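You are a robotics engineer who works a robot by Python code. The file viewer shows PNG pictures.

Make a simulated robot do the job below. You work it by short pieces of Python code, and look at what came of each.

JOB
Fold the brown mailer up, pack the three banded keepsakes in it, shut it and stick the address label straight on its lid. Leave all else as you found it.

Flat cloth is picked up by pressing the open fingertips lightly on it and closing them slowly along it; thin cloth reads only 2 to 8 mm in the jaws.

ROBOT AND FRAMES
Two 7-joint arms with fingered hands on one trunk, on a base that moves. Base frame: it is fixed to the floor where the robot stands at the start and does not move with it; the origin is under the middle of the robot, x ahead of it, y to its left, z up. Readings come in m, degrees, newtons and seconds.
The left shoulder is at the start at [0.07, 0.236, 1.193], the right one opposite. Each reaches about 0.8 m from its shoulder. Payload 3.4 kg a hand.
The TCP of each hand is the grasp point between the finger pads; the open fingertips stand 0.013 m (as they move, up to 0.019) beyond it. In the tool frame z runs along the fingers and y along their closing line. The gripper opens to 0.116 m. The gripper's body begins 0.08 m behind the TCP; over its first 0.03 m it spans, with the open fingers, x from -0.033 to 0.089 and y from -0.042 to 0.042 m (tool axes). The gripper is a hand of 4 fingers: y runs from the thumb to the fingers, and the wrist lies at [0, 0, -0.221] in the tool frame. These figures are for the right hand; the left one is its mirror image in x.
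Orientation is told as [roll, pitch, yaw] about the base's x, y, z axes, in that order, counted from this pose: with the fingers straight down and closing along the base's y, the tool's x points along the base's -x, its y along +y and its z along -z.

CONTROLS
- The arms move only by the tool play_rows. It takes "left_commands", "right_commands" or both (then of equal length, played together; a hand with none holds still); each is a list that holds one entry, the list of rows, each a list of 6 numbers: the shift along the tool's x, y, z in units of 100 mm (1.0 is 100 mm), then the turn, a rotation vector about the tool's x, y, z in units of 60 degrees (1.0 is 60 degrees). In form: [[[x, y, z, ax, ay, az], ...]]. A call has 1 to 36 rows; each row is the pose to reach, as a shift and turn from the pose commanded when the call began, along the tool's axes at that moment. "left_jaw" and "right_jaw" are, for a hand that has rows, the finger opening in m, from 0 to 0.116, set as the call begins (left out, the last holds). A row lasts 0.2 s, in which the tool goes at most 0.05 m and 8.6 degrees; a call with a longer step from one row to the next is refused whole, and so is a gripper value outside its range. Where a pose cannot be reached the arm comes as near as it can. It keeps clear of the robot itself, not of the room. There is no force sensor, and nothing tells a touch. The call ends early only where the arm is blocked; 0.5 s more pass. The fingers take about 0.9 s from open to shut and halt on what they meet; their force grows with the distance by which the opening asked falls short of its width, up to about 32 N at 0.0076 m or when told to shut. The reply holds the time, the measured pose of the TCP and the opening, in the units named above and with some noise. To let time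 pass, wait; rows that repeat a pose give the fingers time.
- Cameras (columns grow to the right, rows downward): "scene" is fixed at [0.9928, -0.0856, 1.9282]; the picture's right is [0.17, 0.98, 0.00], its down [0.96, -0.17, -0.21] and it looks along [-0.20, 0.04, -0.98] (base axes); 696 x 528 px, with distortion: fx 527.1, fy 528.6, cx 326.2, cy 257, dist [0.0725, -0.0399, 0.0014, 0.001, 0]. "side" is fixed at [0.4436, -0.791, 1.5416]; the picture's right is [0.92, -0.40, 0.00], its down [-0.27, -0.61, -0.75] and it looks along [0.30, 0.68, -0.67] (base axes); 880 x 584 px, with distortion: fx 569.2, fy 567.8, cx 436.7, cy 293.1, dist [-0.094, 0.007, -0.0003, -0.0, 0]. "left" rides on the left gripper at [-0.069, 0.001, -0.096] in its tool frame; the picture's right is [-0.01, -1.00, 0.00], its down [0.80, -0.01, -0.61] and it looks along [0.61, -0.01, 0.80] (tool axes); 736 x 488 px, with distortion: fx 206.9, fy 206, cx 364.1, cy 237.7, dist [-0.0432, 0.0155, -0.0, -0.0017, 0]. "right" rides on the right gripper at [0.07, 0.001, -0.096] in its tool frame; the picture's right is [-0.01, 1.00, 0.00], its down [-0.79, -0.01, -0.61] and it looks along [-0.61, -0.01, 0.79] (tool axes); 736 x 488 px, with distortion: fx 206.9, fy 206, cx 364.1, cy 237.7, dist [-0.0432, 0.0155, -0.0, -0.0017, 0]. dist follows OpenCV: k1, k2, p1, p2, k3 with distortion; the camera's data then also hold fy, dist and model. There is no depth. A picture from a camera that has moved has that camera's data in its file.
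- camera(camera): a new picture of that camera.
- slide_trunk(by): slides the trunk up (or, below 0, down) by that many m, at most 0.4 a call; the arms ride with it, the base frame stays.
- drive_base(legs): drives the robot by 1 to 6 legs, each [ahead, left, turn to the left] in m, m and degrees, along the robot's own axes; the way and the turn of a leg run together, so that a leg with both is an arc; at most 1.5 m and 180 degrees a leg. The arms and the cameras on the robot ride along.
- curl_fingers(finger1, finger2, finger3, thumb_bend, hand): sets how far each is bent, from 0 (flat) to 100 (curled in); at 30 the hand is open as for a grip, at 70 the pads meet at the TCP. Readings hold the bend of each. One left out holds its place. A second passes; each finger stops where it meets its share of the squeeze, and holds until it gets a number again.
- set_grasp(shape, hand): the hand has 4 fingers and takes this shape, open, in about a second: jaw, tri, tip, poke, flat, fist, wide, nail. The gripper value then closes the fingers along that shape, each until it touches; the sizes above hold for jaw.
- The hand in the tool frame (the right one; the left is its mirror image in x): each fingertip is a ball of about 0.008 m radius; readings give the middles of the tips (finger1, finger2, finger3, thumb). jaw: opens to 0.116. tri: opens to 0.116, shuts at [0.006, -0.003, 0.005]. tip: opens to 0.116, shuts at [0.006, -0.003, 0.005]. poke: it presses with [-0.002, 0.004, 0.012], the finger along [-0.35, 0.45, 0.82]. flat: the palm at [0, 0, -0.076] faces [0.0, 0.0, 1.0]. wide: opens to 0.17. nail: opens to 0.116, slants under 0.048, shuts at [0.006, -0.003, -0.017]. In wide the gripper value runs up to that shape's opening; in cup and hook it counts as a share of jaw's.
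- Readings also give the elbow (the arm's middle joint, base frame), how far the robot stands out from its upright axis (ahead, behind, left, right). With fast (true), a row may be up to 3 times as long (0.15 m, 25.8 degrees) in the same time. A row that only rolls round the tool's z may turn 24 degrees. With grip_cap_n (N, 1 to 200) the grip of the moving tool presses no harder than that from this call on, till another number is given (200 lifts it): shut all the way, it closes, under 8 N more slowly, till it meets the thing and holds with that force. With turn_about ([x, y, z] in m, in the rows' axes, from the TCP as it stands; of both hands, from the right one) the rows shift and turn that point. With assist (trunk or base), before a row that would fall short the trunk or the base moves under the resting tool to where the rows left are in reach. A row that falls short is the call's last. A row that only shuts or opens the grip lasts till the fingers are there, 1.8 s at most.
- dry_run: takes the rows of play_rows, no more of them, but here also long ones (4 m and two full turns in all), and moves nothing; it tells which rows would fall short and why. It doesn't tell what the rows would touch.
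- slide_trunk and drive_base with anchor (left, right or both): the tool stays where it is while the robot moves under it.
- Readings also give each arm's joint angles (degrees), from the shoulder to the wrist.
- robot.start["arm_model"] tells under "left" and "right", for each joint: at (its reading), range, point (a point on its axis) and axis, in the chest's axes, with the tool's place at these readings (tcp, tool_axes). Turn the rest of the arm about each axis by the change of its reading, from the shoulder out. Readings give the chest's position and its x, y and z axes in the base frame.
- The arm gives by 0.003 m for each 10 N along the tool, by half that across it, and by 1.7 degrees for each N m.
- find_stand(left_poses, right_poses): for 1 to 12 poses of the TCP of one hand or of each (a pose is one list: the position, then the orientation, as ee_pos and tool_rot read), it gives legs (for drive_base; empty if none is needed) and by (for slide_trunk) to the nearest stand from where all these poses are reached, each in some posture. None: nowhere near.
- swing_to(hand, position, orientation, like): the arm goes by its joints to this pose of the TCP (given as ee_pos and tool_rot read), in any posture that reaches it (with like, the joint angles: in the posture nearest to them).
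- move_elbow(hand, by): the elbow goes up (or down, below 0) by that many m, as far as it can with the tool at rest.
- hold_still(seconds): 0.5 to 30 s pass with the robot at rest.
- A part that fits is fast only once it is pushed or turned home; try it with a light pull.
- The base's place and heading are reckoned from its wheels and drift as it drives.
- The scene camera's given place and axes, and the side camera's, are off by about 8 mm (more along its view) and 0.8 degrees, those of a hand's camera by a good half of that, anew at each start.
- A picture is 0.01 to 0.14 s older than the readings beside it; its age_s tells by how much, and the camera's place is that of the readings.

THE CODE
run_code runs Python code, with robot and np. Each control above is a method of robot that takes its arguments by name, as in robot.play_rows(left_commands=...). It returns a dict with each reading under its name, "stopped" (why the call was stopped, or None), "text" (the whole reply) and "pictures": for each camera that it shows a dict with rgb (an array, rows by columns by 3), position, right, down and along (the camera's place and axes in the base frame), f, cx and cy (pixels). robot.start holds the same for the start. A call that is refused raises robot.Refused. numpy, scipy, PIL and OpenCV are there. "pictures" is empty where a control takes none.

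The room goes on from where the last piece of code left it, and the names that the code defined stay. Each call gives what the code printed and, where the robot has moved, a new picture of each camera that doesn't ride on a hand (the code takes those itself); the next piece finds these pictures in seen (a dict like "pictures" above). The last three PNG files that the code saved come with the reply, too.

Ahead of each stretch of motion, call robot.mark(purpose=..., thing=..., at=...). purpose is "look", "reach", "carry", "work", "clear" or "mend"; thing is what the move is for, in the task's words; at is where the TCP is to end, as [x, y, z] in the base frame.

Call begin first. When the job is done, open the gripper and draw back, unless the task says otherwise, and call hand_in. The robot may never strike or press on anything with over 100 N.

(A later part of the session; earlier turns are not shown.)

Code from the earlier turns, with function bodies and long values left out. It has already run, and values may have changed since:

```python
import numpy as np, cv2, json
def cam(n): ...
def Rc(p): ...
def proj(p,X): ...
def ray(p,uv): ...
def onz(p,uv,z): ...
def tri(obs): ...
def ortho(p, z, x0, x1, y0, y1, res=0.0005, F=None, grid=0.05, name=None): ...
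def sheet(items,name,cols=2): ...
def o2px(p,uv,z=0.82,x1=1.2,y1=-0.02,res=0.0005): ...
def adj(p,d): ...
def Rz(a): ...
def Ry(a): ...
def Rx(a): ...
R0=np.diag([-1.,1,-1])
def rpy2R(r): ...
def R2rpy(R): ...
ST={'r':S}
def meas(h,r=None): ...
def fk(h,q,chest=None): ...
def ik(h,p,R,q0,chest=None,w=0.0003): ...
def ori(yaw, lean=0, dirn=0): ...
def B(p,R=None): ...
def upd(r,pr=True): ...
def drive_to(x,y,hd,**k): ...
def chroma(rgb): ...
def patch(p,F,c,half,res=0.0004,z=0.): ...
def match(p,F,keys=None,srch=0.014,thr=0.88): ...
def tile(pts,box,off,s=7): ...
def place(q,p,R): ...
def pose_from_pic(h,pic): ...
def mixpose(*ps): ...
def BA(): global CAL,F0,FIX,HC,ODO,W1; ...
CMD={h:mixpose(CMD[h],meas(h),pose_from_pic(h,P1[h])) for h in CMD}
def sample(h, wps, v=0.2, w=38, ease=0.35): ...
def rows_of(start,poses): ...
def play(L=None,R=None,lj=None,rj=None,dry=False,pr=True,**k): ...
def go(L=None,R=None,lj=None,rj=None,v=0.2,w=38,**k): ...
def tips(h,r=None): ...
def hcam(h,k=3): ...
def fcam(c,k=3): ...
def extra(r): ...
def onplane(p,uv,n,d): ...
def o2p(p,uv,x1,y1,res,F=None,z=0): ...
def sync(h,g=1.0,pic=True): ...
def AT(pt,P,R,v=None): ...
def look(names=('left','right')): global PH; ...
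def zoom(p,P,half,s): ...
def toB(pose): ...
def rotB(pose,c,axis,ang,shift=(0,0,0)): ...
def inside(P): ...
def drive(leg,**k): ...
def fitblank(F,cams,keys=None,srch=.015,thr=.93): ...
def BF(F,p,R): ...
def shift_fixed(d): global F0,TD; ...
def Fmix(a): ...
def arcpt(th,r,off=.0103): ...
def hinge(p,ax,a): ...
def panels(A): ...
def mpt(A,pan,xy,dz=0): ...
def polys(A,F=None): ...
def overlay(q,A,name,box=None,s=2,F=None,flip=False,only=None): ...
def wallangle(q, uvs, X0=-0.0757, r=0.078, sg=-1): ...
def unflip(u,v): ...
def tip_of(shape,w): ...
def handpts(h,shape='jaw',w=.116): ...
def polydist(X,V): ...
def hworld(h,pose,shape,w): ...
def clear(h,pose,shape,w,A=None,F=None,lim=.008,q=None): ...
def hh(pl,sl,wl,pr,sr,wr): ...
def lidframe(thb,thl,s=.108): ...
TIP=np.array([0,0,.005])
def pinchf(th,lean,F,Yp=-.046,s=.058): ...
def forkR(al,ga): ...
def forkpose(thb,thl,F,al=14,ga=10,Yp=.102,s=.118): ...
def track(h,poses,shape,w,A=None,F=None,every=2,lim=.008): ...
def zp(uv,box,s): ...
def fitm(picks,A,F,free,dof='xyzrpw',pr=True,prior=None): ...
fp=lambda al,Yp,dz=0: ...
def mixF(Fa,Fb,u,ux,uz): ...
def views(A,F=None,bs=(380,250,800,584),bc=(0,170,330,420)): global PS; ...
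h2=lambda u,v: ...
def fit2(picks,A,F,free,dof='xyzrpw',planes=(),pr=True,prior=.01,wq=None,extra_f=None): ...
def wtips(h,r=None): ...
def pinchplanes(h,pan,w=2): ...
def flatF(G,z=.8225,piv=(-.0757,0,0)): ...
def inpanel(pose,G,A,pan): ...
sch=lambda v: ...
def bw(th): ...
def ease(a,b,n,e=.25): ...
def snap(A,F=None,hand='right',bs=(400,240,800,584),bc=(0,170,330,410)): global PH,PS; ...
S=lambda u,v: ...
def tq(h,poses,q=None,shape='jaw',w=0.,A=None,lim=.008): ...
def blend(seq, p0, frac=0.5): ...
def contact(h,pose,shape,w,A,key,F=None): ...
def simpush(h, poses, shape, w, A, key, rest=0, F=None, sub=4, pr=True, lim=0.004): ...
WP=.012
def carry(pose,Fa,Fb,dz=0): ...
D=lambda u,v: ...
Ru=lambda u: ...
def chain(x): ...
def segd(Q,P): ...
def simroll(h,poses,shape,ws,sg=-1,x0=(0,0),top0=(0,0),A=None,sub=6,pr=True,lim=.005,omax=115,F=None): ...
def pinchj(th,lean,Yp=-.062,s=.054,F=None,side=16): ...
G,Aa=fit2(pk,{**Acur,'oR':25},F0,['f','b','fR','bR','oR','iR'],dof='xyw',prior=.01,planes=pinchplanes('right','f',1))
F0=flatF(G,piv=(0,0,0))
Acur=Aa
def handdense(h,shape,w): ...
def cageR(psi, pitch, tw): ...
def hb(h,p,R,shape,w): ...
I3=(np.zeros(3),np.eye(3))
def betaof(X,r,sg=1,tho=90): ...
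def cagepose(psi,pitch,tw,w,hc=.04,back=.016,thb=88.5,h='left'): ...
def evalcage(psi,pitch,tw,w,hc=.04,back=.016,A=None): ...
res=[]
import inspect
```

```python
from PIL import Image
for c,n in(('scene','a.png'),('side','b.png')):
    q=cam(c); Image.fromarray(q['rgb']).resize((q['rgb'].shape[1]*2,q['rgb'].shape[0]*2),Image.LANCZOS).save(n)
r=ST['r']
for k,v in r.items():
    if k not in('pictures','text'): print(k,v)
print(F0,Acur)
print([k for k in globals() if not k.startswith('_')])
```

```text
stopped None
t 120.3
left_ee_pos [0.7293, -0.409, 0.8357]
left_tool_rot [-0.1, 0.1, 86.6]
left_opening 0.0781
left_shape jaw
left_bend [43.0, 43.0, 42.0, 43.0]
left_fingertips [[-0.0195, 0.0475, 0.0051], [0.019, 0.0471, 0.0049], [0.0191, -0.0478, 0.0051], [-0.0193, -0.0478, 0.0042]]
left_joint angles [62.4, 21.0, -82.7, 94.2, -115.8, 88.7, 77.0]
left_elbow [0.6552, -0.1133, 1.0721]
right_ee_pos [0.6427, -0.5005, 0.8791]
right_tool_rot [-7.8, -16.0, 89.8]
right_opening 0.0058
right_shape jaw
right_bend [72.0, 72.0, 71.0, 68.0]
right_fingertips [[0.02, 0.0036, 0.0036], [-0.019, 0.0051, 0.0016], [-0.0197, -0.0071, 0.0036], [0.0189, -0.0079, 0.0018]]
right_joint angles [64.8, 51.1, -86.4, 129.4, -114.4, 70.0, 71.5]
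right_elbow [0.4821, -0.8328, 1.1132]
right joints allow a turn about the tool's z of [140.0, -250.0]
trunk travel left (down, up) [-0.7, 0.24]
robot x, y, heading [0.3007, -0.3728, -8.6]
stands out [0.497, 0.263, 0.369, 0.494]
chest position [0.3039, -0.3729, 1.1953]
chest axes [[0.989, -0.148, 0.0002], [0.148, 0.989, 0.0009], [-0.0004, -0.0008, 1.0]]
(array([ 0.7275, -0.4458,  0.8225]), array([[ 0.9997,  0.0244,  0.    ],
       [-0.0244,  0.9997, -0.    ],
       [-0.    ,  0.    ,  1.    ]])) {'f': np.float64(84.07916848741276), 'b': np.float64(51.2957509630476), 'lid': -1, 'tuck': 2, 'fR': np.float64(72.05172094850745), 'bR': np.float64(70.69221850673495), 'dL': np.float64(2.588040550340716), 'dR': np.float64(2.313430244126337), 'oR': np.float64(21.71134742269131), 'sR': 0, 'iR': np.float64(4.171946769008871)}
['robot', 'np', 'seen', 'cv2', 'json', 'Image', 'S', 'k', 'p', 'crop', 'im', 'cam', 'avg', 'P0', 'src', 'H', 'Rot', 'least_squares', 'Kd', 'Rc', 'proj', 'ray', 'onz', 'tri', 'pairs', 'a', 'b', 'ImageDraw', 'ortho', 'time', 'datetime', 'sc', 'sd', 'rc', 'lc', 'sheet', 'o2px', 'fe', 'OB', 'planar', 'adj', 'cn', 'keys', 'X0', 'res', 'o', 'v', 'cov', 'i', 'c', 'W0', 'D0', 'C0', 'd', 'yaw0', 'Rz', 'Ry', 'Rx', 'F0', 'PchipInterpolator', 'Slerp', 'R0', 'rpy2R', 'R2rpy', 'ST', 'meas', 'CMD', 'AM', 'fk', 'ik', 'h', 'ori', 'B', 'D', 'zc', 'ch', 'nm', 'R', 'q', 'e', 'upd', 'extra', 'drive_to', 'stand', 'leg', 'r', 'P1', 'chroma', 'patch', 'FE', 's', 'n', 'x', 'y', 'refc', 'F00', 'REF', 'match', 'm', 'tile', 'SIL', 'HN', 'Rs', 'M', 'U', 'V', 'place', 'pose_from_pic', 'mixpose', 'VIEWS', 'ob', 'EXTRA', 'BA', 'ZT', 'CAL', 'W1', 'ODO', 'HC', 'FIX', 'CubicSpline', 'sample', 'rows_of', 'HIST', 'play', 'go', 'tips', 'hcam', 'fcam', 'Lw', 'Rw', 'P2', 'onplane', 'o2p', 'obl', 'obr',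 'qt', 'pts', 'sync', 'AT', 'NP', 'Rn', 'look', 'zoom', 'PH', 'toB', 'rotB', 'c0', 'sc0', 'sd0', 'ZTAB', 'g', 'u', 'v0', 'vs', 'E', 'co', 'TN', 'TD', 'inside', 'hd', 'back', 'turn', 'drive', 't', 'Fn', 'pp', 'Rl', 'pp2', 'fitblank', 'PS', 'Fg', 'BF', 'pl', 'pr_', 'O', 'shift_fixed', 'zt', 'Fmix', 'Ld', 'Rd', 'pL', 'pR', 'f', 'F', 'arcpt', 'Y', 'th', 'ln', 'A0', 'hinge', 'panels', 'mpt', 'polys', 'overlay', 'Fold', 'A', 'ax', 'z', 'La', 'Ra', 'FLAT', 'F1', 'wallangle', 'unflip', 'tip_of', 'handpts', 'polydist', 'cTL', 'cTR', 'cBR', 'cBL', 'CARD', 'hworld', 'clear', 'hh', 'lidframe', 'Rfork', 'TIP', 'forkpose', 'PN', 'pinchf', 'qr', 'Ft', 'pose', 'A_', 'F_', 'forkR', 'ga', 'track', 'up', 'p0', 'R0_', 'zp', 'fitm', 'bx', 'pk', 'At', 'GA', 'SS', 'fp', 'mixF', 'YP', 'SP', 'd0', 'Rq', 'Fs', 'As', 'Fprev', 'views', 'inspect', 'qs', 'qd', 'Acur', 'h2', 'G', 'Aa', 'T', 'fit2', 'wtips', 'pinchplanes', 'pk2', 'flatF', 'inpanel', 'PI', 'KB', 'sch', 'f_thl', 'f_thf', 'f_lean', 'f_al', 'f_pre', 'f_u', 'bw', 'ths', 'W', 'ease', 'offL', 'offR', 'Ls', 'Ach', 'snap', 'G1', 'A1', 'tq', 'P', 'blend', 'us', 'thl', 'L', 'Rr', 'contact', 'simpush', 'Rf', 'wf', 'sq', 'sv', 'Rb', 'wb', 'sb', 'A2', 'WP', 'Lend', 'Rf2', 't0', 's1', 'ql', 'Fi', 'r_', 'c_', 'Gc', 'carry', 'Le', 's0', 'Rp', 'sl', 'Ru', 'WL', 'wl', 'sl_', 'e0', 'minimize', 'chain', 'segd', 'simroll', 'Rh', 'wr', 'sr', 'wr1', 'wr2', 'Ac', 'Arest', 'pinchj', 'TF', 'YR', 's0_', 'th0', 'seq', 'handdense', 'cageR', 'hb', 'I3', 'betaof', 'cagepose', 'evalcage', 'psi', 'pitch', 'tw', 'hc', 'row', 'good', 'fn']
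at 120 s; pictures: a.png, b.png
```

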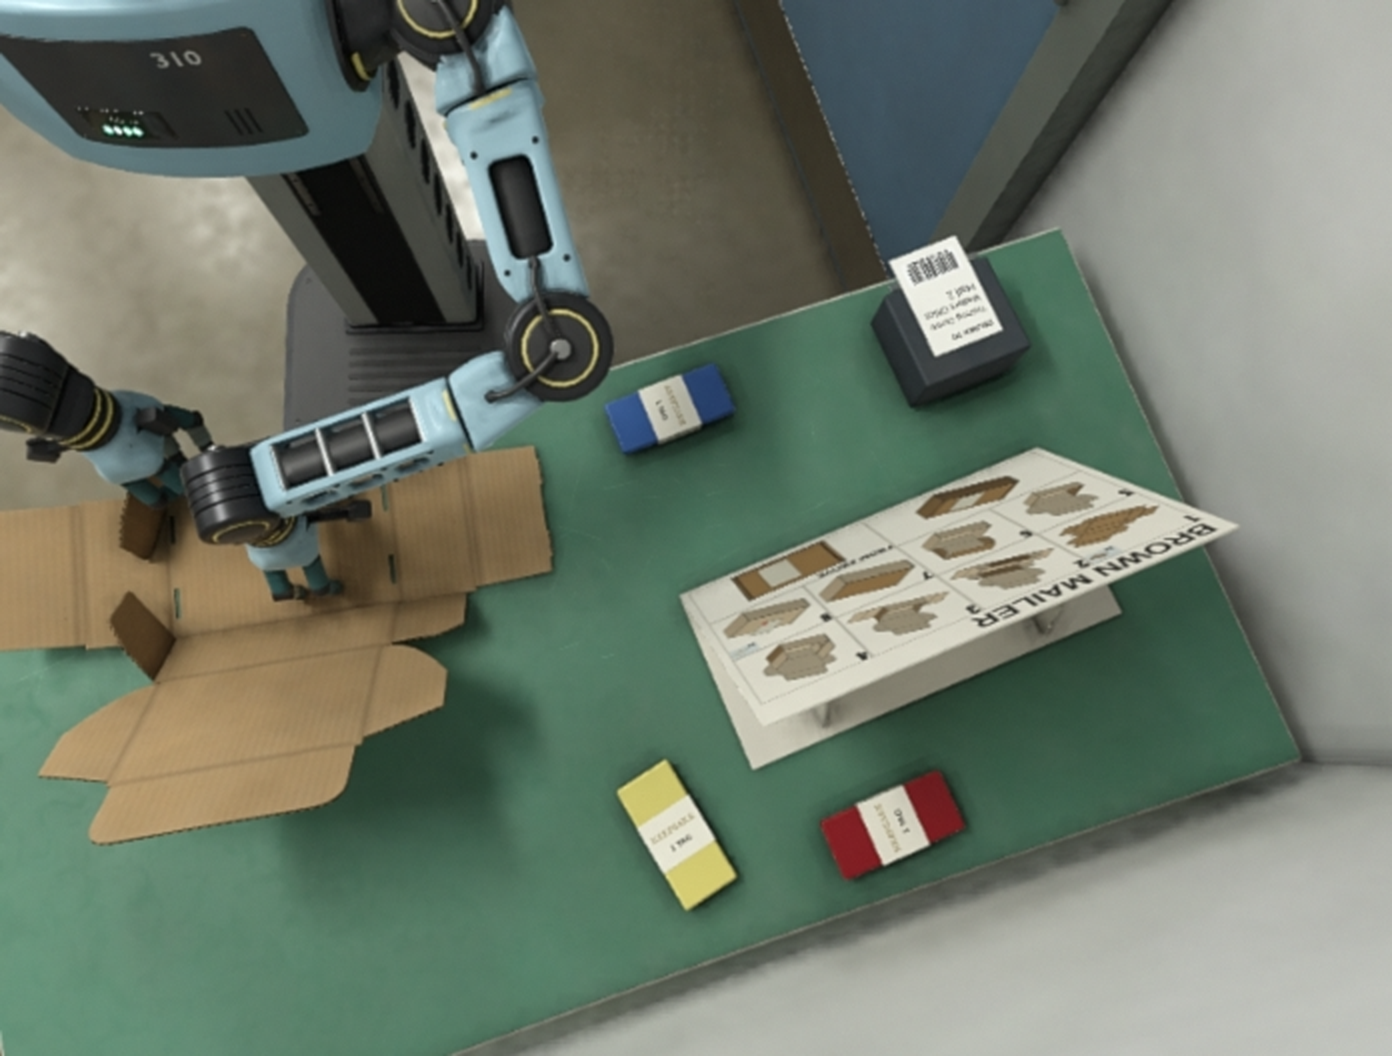

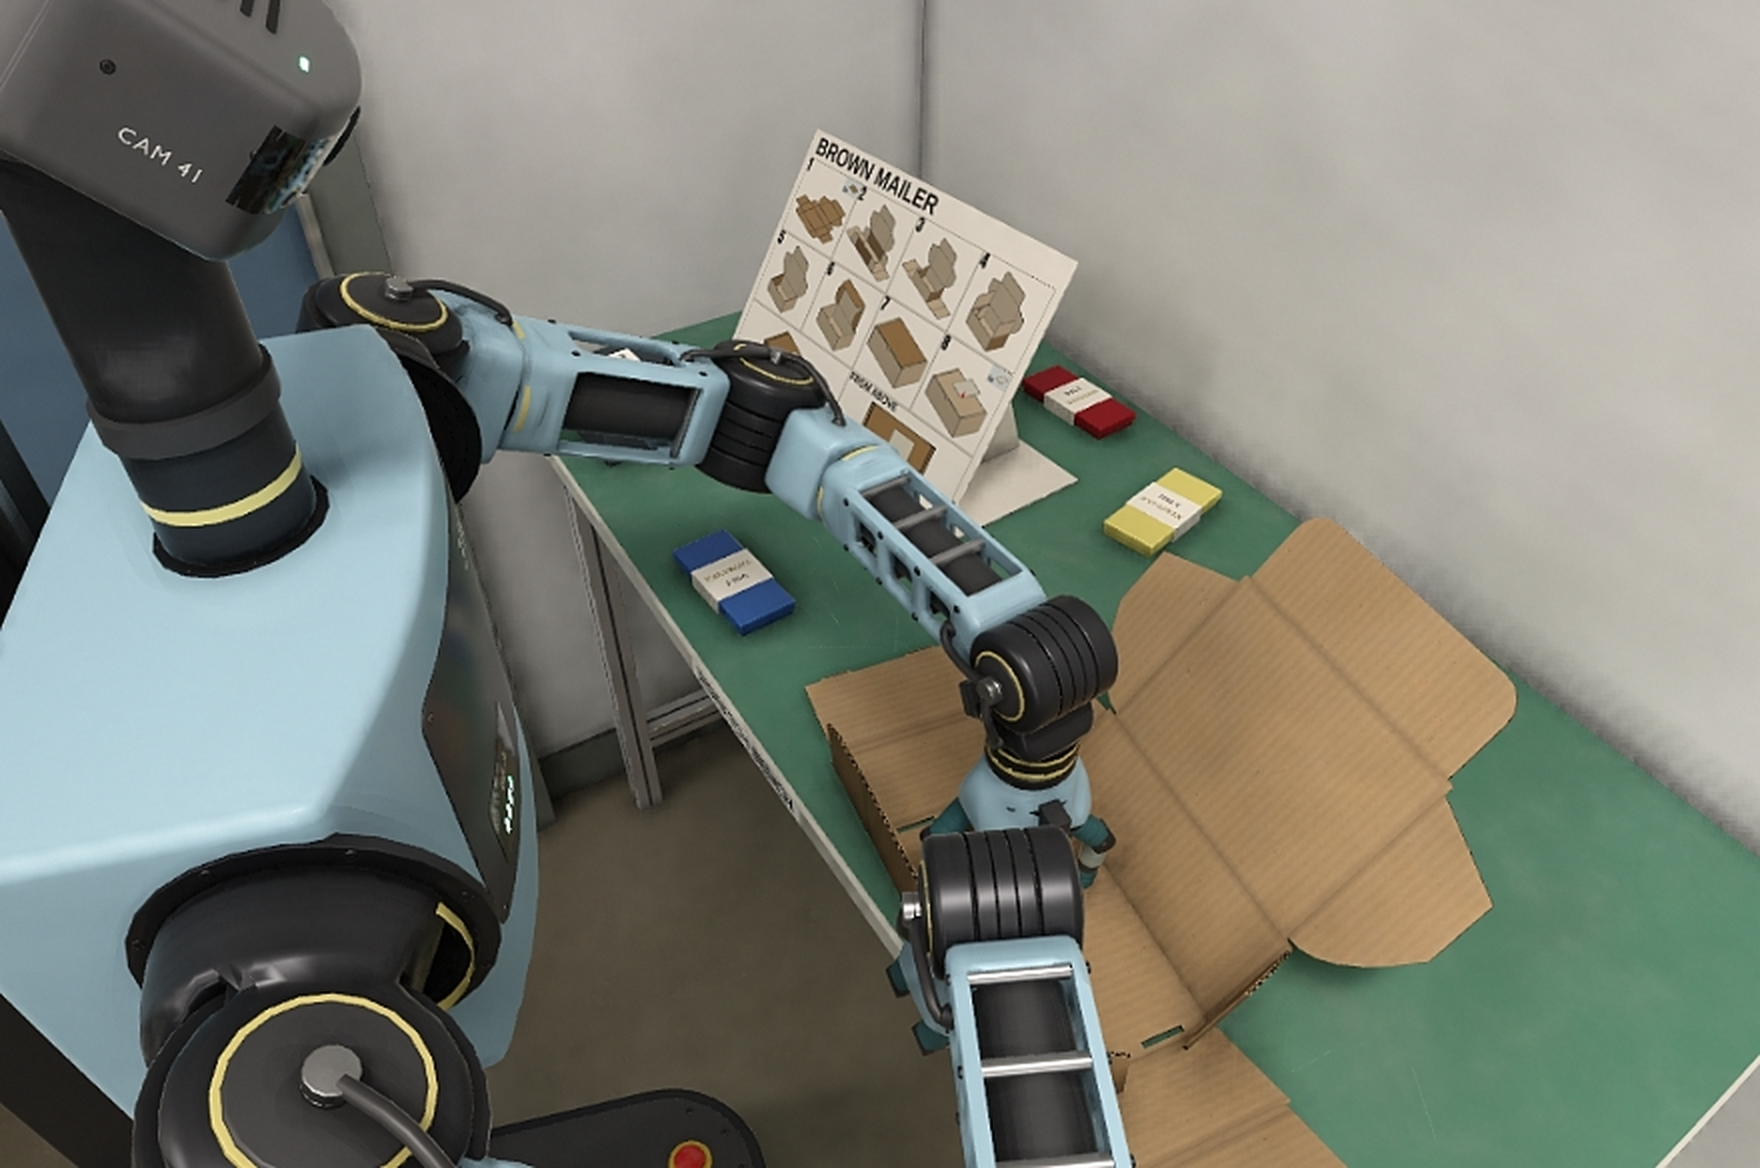

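```python
Rf=ori(144,46,88); Rb=ori(196,56,100)
A1={**Acur,'f':86,'fL':0,'bL':0}
wf=[AT(TIP,(-.02,.065,.10),ori(100,10,88)),AT(TIP,(-.085,.135,.115),ori(125,30,88)),AT(TIP,(-.122,.172,.075),Rf),AT(TIP,(-.112,.178,.046),Rf),AT(TIP,(-.072,.172,.043),Rf,.1),AT(TIP,(-.043,.138,.043),Rf,.1),AT(TIP,(-.035,.100,.043),Rf,.1)]
sq=sample('left',wf,.2)
print(len(sq)); As=simpush('left',sq[7:],'jaw',WP,A1,'fL')
track('left',sq,'jaw',WP,[A1]*7+As,every=2)
print('press pose')
for yaw,lean in((270,85),(270,75),(90,80),(260,85)):
    R=ori(yaw,lean,90); p=AT((0.019*(1 if yaw>180 else -1),0,0),(0,.12,.085),R)
    for q0 in([40,30,-60,90,-60,40,150],[40,30,-60,90,-120,40,-150],[40,40,-60,100,0,0,0],[40,40,-60,100,60,-40,0]):
        q,e,a=ik('left',*p,q0); print(yaw,lean,q.round(0),round(e,1),round(a,1),fk('left',q)[2][3].round(2))
```

```text
20
0 [-0.082  0.134  0.119] fL 0 tip-c 21 [-0.179  0.153  0.002] []
1 [-0.095  0.148  0.116] fL 0 tip-c 21 [-0.176  0.165 -0.014] []
2 [-0.109  0.16   0.105] fL 0 tip-n 20 [-0.178  0.154 -0.003] []
3 [-0.12   0.171  0.089] fL 0 tip-n 11 [-0.162  0.166 -0.014] []
4 [-0.12   0.179  0.066] fL 0 mid-n 2 [-0.142  0.19  -0.01 ] []
5 [-0.102  0.181  0.048] fL 12 mid-n 1 [-0.123  0.192 -0.01 ] []
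6 [-0.084  0.178  0.047] fL 26 mid-n 0 [-0.119  0.185 -0.01 ] []
7 [-0.066  0.172  0.046] fL 43 tip-n 1 [-0.116  0.179 -0.01 ] []
8 [-0.052  0.159  0.046] fL 68 tip+n 1 [-0.132  0.156 -0.01 ] []
9 [-0.043  0.142  0.046] fL 92 tip+n 0 [-0.132  0.159 -0.009] []
10 [-0.038  0.124  0.046] fL 113 tip+n 1 [-0.131  0.164 -0.01 ] []
11 [-0.035  0.109  0.046] fL 175 mid+c -1 [-0.156  0.114 -0.01 ] ['f:mid+c -2']
12 [-0.035  0.104  0.046] fL 175 mid+c -2 [-0.156  0.119 -0.01 ] ['f:mid+c -2']
  l 0 [  62.   22.  -82.   94. -115.   88.   77.] 0.0 0.0 ['table:tip-c 6', 'base:tip-c 3']
  l 2 [  64.   29.  -75.  106. -109.   92.   85.] 0.0 0.0 []
  l 4 [  60.   42.  -68.  120. -104.   87.   95.] 0.0 0.0 []
  l 6 [ 53.  59. -63. 132. -99.  75. 102.] 0.0 0.0 []
  l 8 [ 46.  78. -62. 140. -91.  57. 102.] 0.0 0.0 []
  l 10 [ 39.  90. -69. 140. -79.  38.  90.] 0.0 0.0 []
  l 12 [ 35.  86. -72. 131. -71.  34.  79.] 0.0 0.0 ['fL:mid-n 1']
  l 14 [ 38.  80. -71. 124. -71.  39.  81.] 0.0 0.0 ['fL:tip-n 1']
  l 16 [ 42.  72. -71. 120. -77.  41.  88.] 0.0 0.0 ['fL:tip+n 0']
  l 18 [ 44.  65. -72. 118. -83.  42.  95.] 0.0 0.0 ['f:mid+c -2', 'fL:mid+c -1']
  l 19 [ 45.  64. -73. 118. -84.  42.  97.] 0.0 0.0 ['f:mid+c -2', 'fL:mid+c -1']
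press pose
270 85 [ 19.  59. -48.  99. -26.  51. 161.] 0.0 0.0 [0.51 0.06 1.05]
270 85 [  -3.   17.    3.   99.  -78.   83. -172.] 0.1 0.0 [ 0.43 -0.07  0.93]
270 85 [ 59.  65. -99.  99.   6.  47. 138.] 0.0 0.0 [0.56 0.07 1.12]
270 85 [  1.  41. -18.  99. 126. -63.  -1.] 0.0 0.0 [0.46 0.02 0.99]
270 75 [ 28.  65. -56. 106. -34.  43. 172.] 0.0 0.0 [0.52 0.07 1.08]
270 75 [   2.   44.  -17.  106.  -66.   61. -169.] 0.0 0.0 [0.47 0.03 0.99]
270 75 [  2.  43. -16. 106. 113. -62.  11.] 0.0 0.0 [0.47 0.02 0.99]
270 75 [  7.  51. -26. 106. 122. -55.   7.] 0.0 0.0 [0.48 0.05 1.02]
90 80 [  0.  40. -15. 103. -63.  64.   6.] 0.0 0.0 [0.46 0.02 0.98]
90 80 [ 118.   46. -147.  108. -164.  -33. -172.] 66.9 39.6 [0.62 0.01 1.27]
90 80 [ 35.  65. -67. 103. -19.  44. -21.] 0.0 0.0 [0.53 0.07 1.09]
90 80 [ 49.  67. -84. 103.  -9.  43. -29.] 0.0 0.0 [0.54 0.07 1.11]
260 85 [ 16.  59. -45. 100. -28.  51. 152.] 0.0 0.0 [0.5  0.06 1.05]
260 85 [  -2.    7.   10.  104.  -90.   93. -172.] 10.7 5.7 [ 0.43 -0.11  0.92]
260 85 [ 57.  66. -97. 100.   5.  47. 129.] 0.0 0.0 [0.55 0.07 1.12]
260 85 [ -1.  40. -16. 100. 124. -64. -10.] 0.0 0.0 [0.46 0.02 0.98]
at 120 s; pictures: none, as the robot has not moved
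```

```python
Rf=ori(150,46,90); Rf2=ori(172,48,90); Rb=ori(192,55,98); Rb2=ori(188,55,95)
A1={**Acur,'f':86,'fL':0,'bL':0}
wf=[AT(TIP,(-.02,.065,.10),ori(100,10,88)),AT(TIP,(-.088,.135,.118),ori(128,30,88)),AT(TIP,(-.127,.172,.08),Rf),AT(TIP,(-.118,.180,.05),Rf),AT(TIP,(-.074,.176,.046),ori(158,47,90),.1),AT(TIP,(-.040,.143,.046),Rf2,.1),AT(TIP,(-.020,.118,.046),Rf2,.08),AT(TIP,(-.012,.098,.046),Rf2,.07)]
sq=sample('left',wf,.2)
print(len(sq)); As=simpush('left',sq[9:],'jaw',WP,A1,'fL')
A2={**A1,'fL':60}
wb=[AT(TIP,(-.008,.150,.052),Rf2,.15),AT(TIP,(.03,.205,.052),ori(182,52,94)),AT(TIP,(.10,.222,.042),Rb),AT(TIP,(.138,.204,.034),Rb),AT(TIP,(.134,.178,.034),Rb,.12),AT(TIP,(.092,.170,.040),Rb,.1),AT(TIP,(.056,.138,.050),Rb2,.1),AT(TIP,(.038,.116,.056),Rb2,.08),AT(TIP,(.028,.098,.062),Rb2,.07)]
c0=CMD['left']; CMD['left']=sq[-1]; sb=sample('left',wb,.2); CMD['left']=c0
print(len(sb)); Bs=simpush('left',sb[2:],'jaw',WP,A2,'bL')
```

```text
22
0 [-0.112  0.158  0.111] fL 0 tip-n 26 [-0.184  0.153 -0.005] []
1 [-0.123  0.168  0.097] fL 0 tip-n 18 [-0.17   0.165 -0.017] []
2 [-0.127  0.177  0.08 ] fL 0 mid-n 14 [-0.154  0.183 -0.02 ] []
3 [-0.113  0.184  0.052] fL 1 mid-n 1 [-0.125  0.19  -0.01 ] []
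4 [-0.094  0.182  0.05 ] fL 15 mid-n 0 [-0.12  0.19 -0.01] []
5 [-0.075  0.18   0.049] fL 31 tip+n 0 [-0.135  0.165 -0.009] []
6 [-0.058  0.169  0.049] fL 54 tip+n 0 [-0.133  0.166 -0.01 ] []
7 [-0.046  0.154  0.049] fL 75 tip+n 1 [-0.131  0.169 -0.01 ] []
8 [-0.035  0.141  0.049] fL 89 tip+n 1 [-0.13   0.177 -0.01 ] []
9 [-0.024  0.129  0.049] fL 102 tip+c 0 [-0.128  0.148 -0.01 ] []
10 [-0.017  0.116  0.049] fL 117 tip+c 0 [-0.127  0.157 -0.01 ] []
11 [-0.013  0.105  0.049] fL 126 tip+c 1 [-0.127  0.164 -0.01 ] []
12 [-0.012  0.102  0.049] fL 128 tip+c 0 [-0.127  0.167 -0.009] []
18
0 [-0.005  0.163  0.055] bL 0 mid-n 65 [0.075 0.192 0.075] ['fL:tip+c -4']
1 [0.014 0.196 0.055] bL 0 tip-n 52 [0.082 0.201 0.059] []
2 [0.046 0.216 0.054] bL 0 tip-n 39 [0.1   0.222 0.033] []
3 [0.083 0.225 0.048] bL 0 tip+n 22 [0.137 0.215 0.013] []
4 [0.12  0.222 0.041] bL 0 tip+c 13 [0.133 0.206 0.009] []
5 [0.137 0.199 0.037] bL 4 mid+c 1 [ 0.146  0.186 -0.006] []
6 [0.129 0.18  0.037] bL 21 mid+c 1 [ 0.148  0.171 -0.011] []
7 [0.11  0.177 0.04 ] bL 39 mid+c 0 [ 0.144  0.178 -0.011] []
8 [0.092 0.174 0.043] bL 52 mid+c 1 [ 0.14   0.191 -0.012] []
9 [0.076 0.164 0.047] bL 64 mid+c 0 [ 0.121  0.184 -0.011] []
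10 [0.063 0.15  0.051] bL 80 tip+c 1 [ 0.104  0.178 -0.01 ] []
11 [0.052 0.138 0.054] bL 91 tip+c 0 [ 0.099  0.187 -0.01 ] []
12 [0.042 0.126 0.057] bL 100 tip+n 1 [ 0.118  0.165 -0.01 ] []
13 [0.034 0.114 0.061] bL 109 tip+n 0 [ 0.116  0.174 -0.009] []
14 [0.029 0.105 0.064] bL 115 tip+n 0 [ 0.115  0.182 -0.01 ] []
15 [0.028 0.102 0.065] bL 117 tip+n 1 [ 0.115  0.185 -0.01 ] []
at 120 s; pictures: none, as the robot has not moved
```

```python
pR=CMD['right']; dn=F0[1]@np.array([np.cos(np.radians(84)),0,-np.sin(np.radians(84))])
pR2=(pR[0]+dn*.004,pR[1]); pL=CMD['left']
up=[(pL[0]+F0[1]@np.array(d),pL[1]) for d in((0,0,0),(0,0,.004),(0,.001,.014),(-.001,.003,.03))]
robot.mark(purpose='reach',thing='left front ear of the brown mailer',at=[float(x) for x in wf[3][0]])
r=play(up,[pR2]*4)
snap(Acur,F0,'left')
```

```text
left B [0.001  0.0405 0.0378] err mm [-0.3 -1.7  1.3] rot [-0.  -0.2  0.2] open 0.0814 q [  64.   22.  -81.   97. -114.   92.   78.]
right B [-0.0818 -0.0562  0.0576] err mm [-3.4  0.8  5.3] rot [ 0.3  0.3 -0.3] open 0.0063 q [  65.   51.  -86.  130. -115.   70.   71.]
t 122.3 stopped None
at 122 s; pictures: scene, side, b.png, a.png, c.png
```

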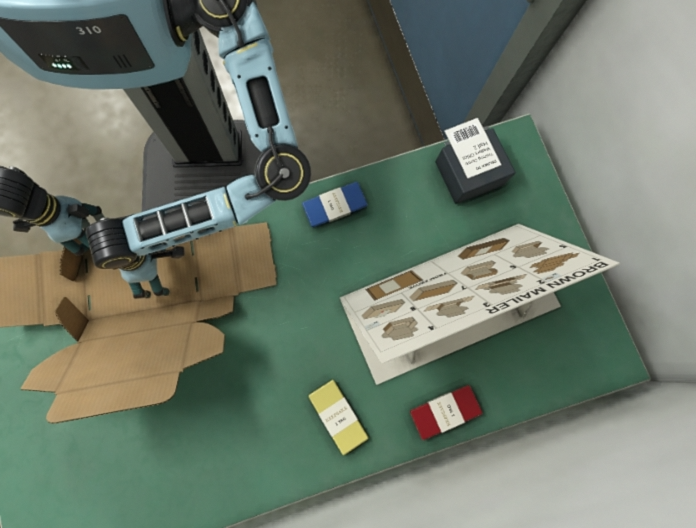

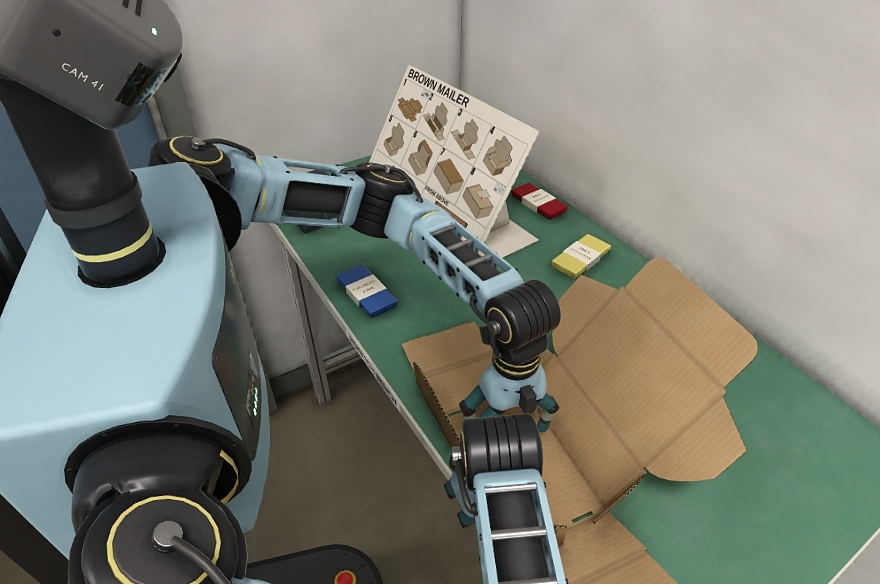

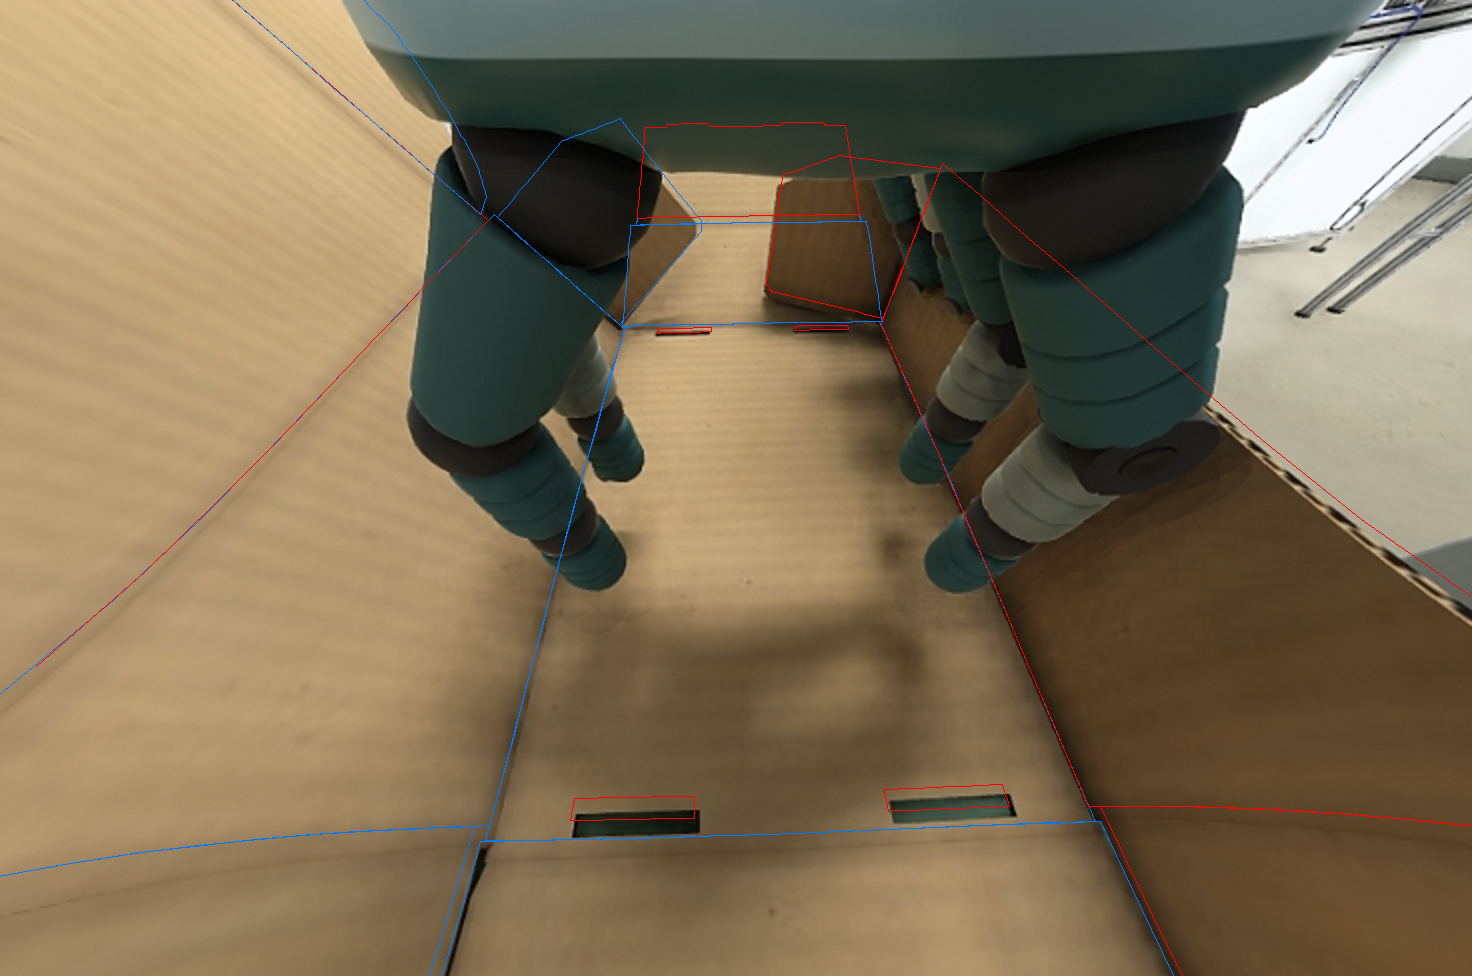

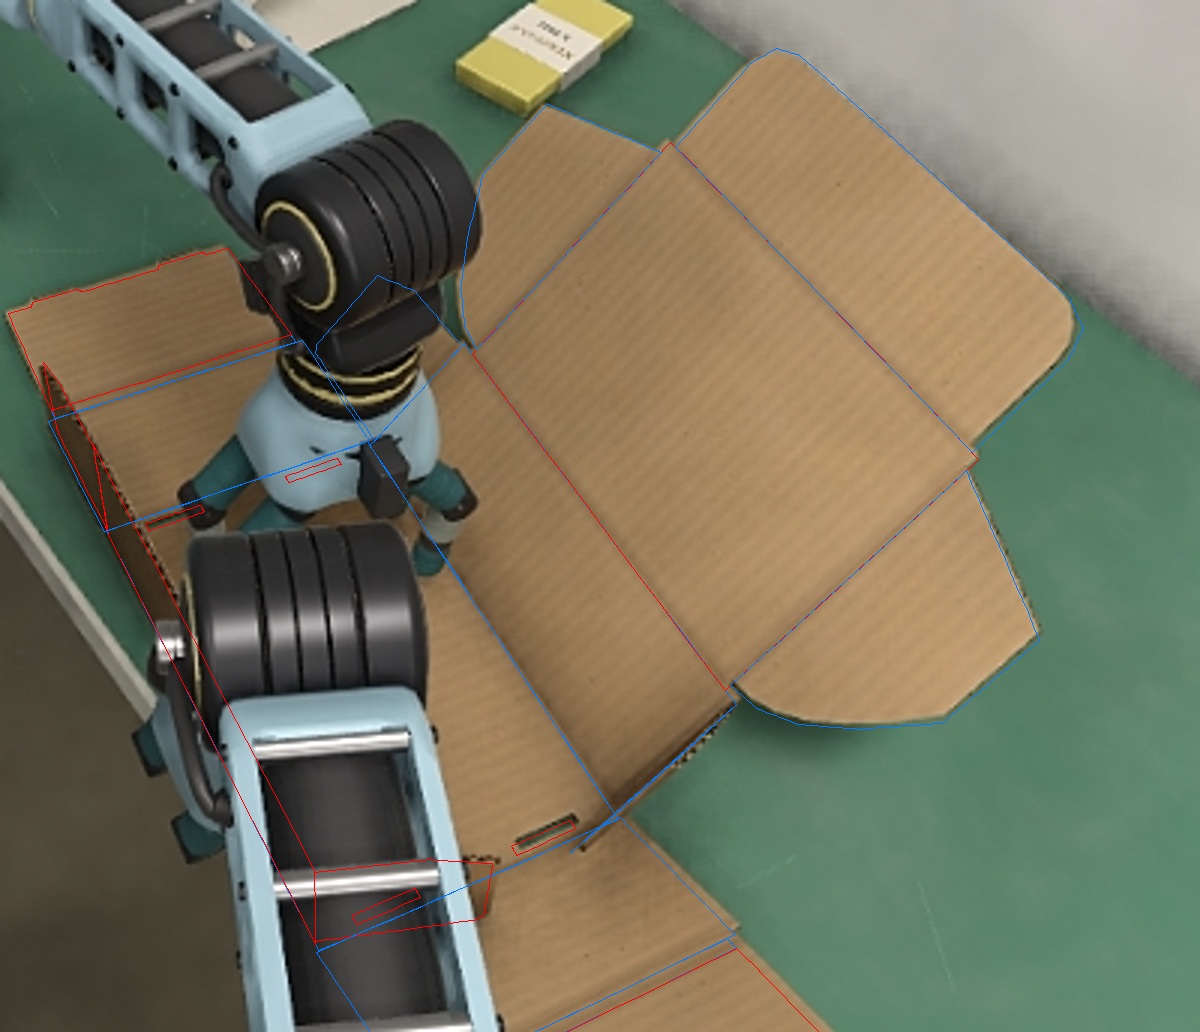

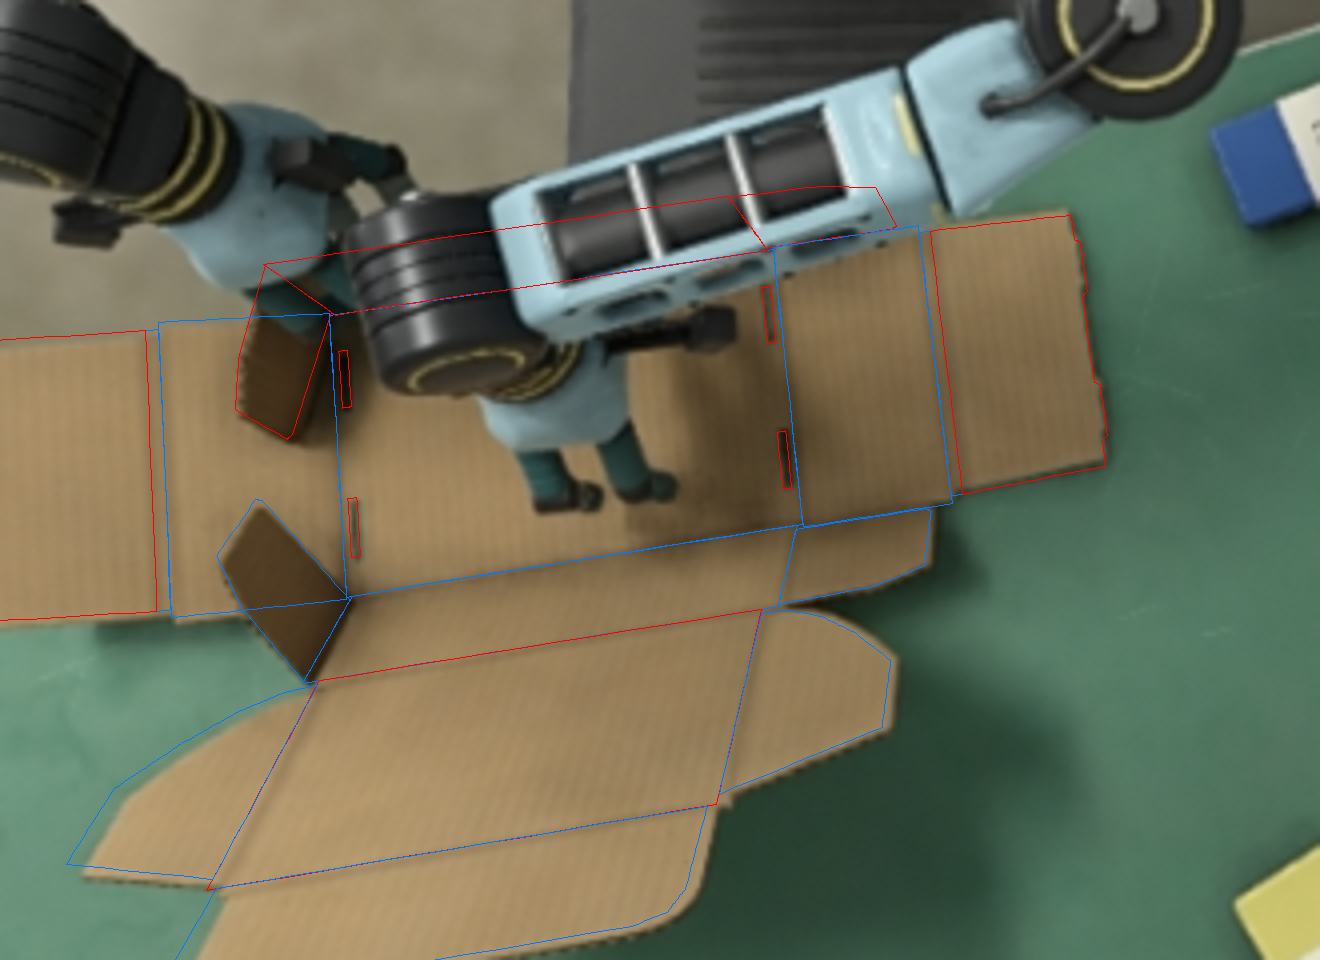

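```python
wf=[AT(TIP,(-.022,.068,.10),ori(102,11,88)),AT(TIP,(-.088,.135,.118),ori(128,30,88)),AT(TIP,(-.128,.172,.08),Rf),AT(TIP,(-.120,.180,.05),Rf),AT(TIP,(-.075,.176,.046),ori(158,47,90),.1),AT(TIP,(-.041,.143,.046),Rf2,.1),AT(TIP,(-.021,.118,.046),Rf2,.08),AT(TIP,(-.013,.098,.046),Rf2,.07)]
sq=sample('left',wf,.2)
c0=CMD['left']; CMD['left']=sq[-1]; s2=sample('left',[AT(TIP,(-.006,.150,.050),Rf2,.13),AT(TIP,(.012,.195,.052),ori(178,50,92)),AT(TIP,(.06,.220,.050),ori(186,53,96))],.2); CMD['left']=c0
print(len(sq),len(s2))
robot.mark(purpose='work',thing='fold the left front ear of the brown mailer',at=[float(x) for x in sq[-1][0]])
r=play(sq+s2,lj=WP)
Acur['fL']=63
snap(Acur,F0,'left')
```

```text
21 7
left B [0.0585 0.2249 0.0534] err mm [-1.1  0.9  0.4] rot [ 0.1 -0.2  0.1] open 0.0121 q [ 33.  70. -55.  97. -54.  50.  99.]
right B [-0.0817 -0.0561  0.0576] err mm [-3.3  0.9  5.3] rot [ 0.3  0.3 -0.4] open 0.0065 q [  65.   52.  -86.  130. -115.   70.   71.]
t 128.5 stopped None
at 129 s; pictures: scene, side, b.png, a.png, c.png
```

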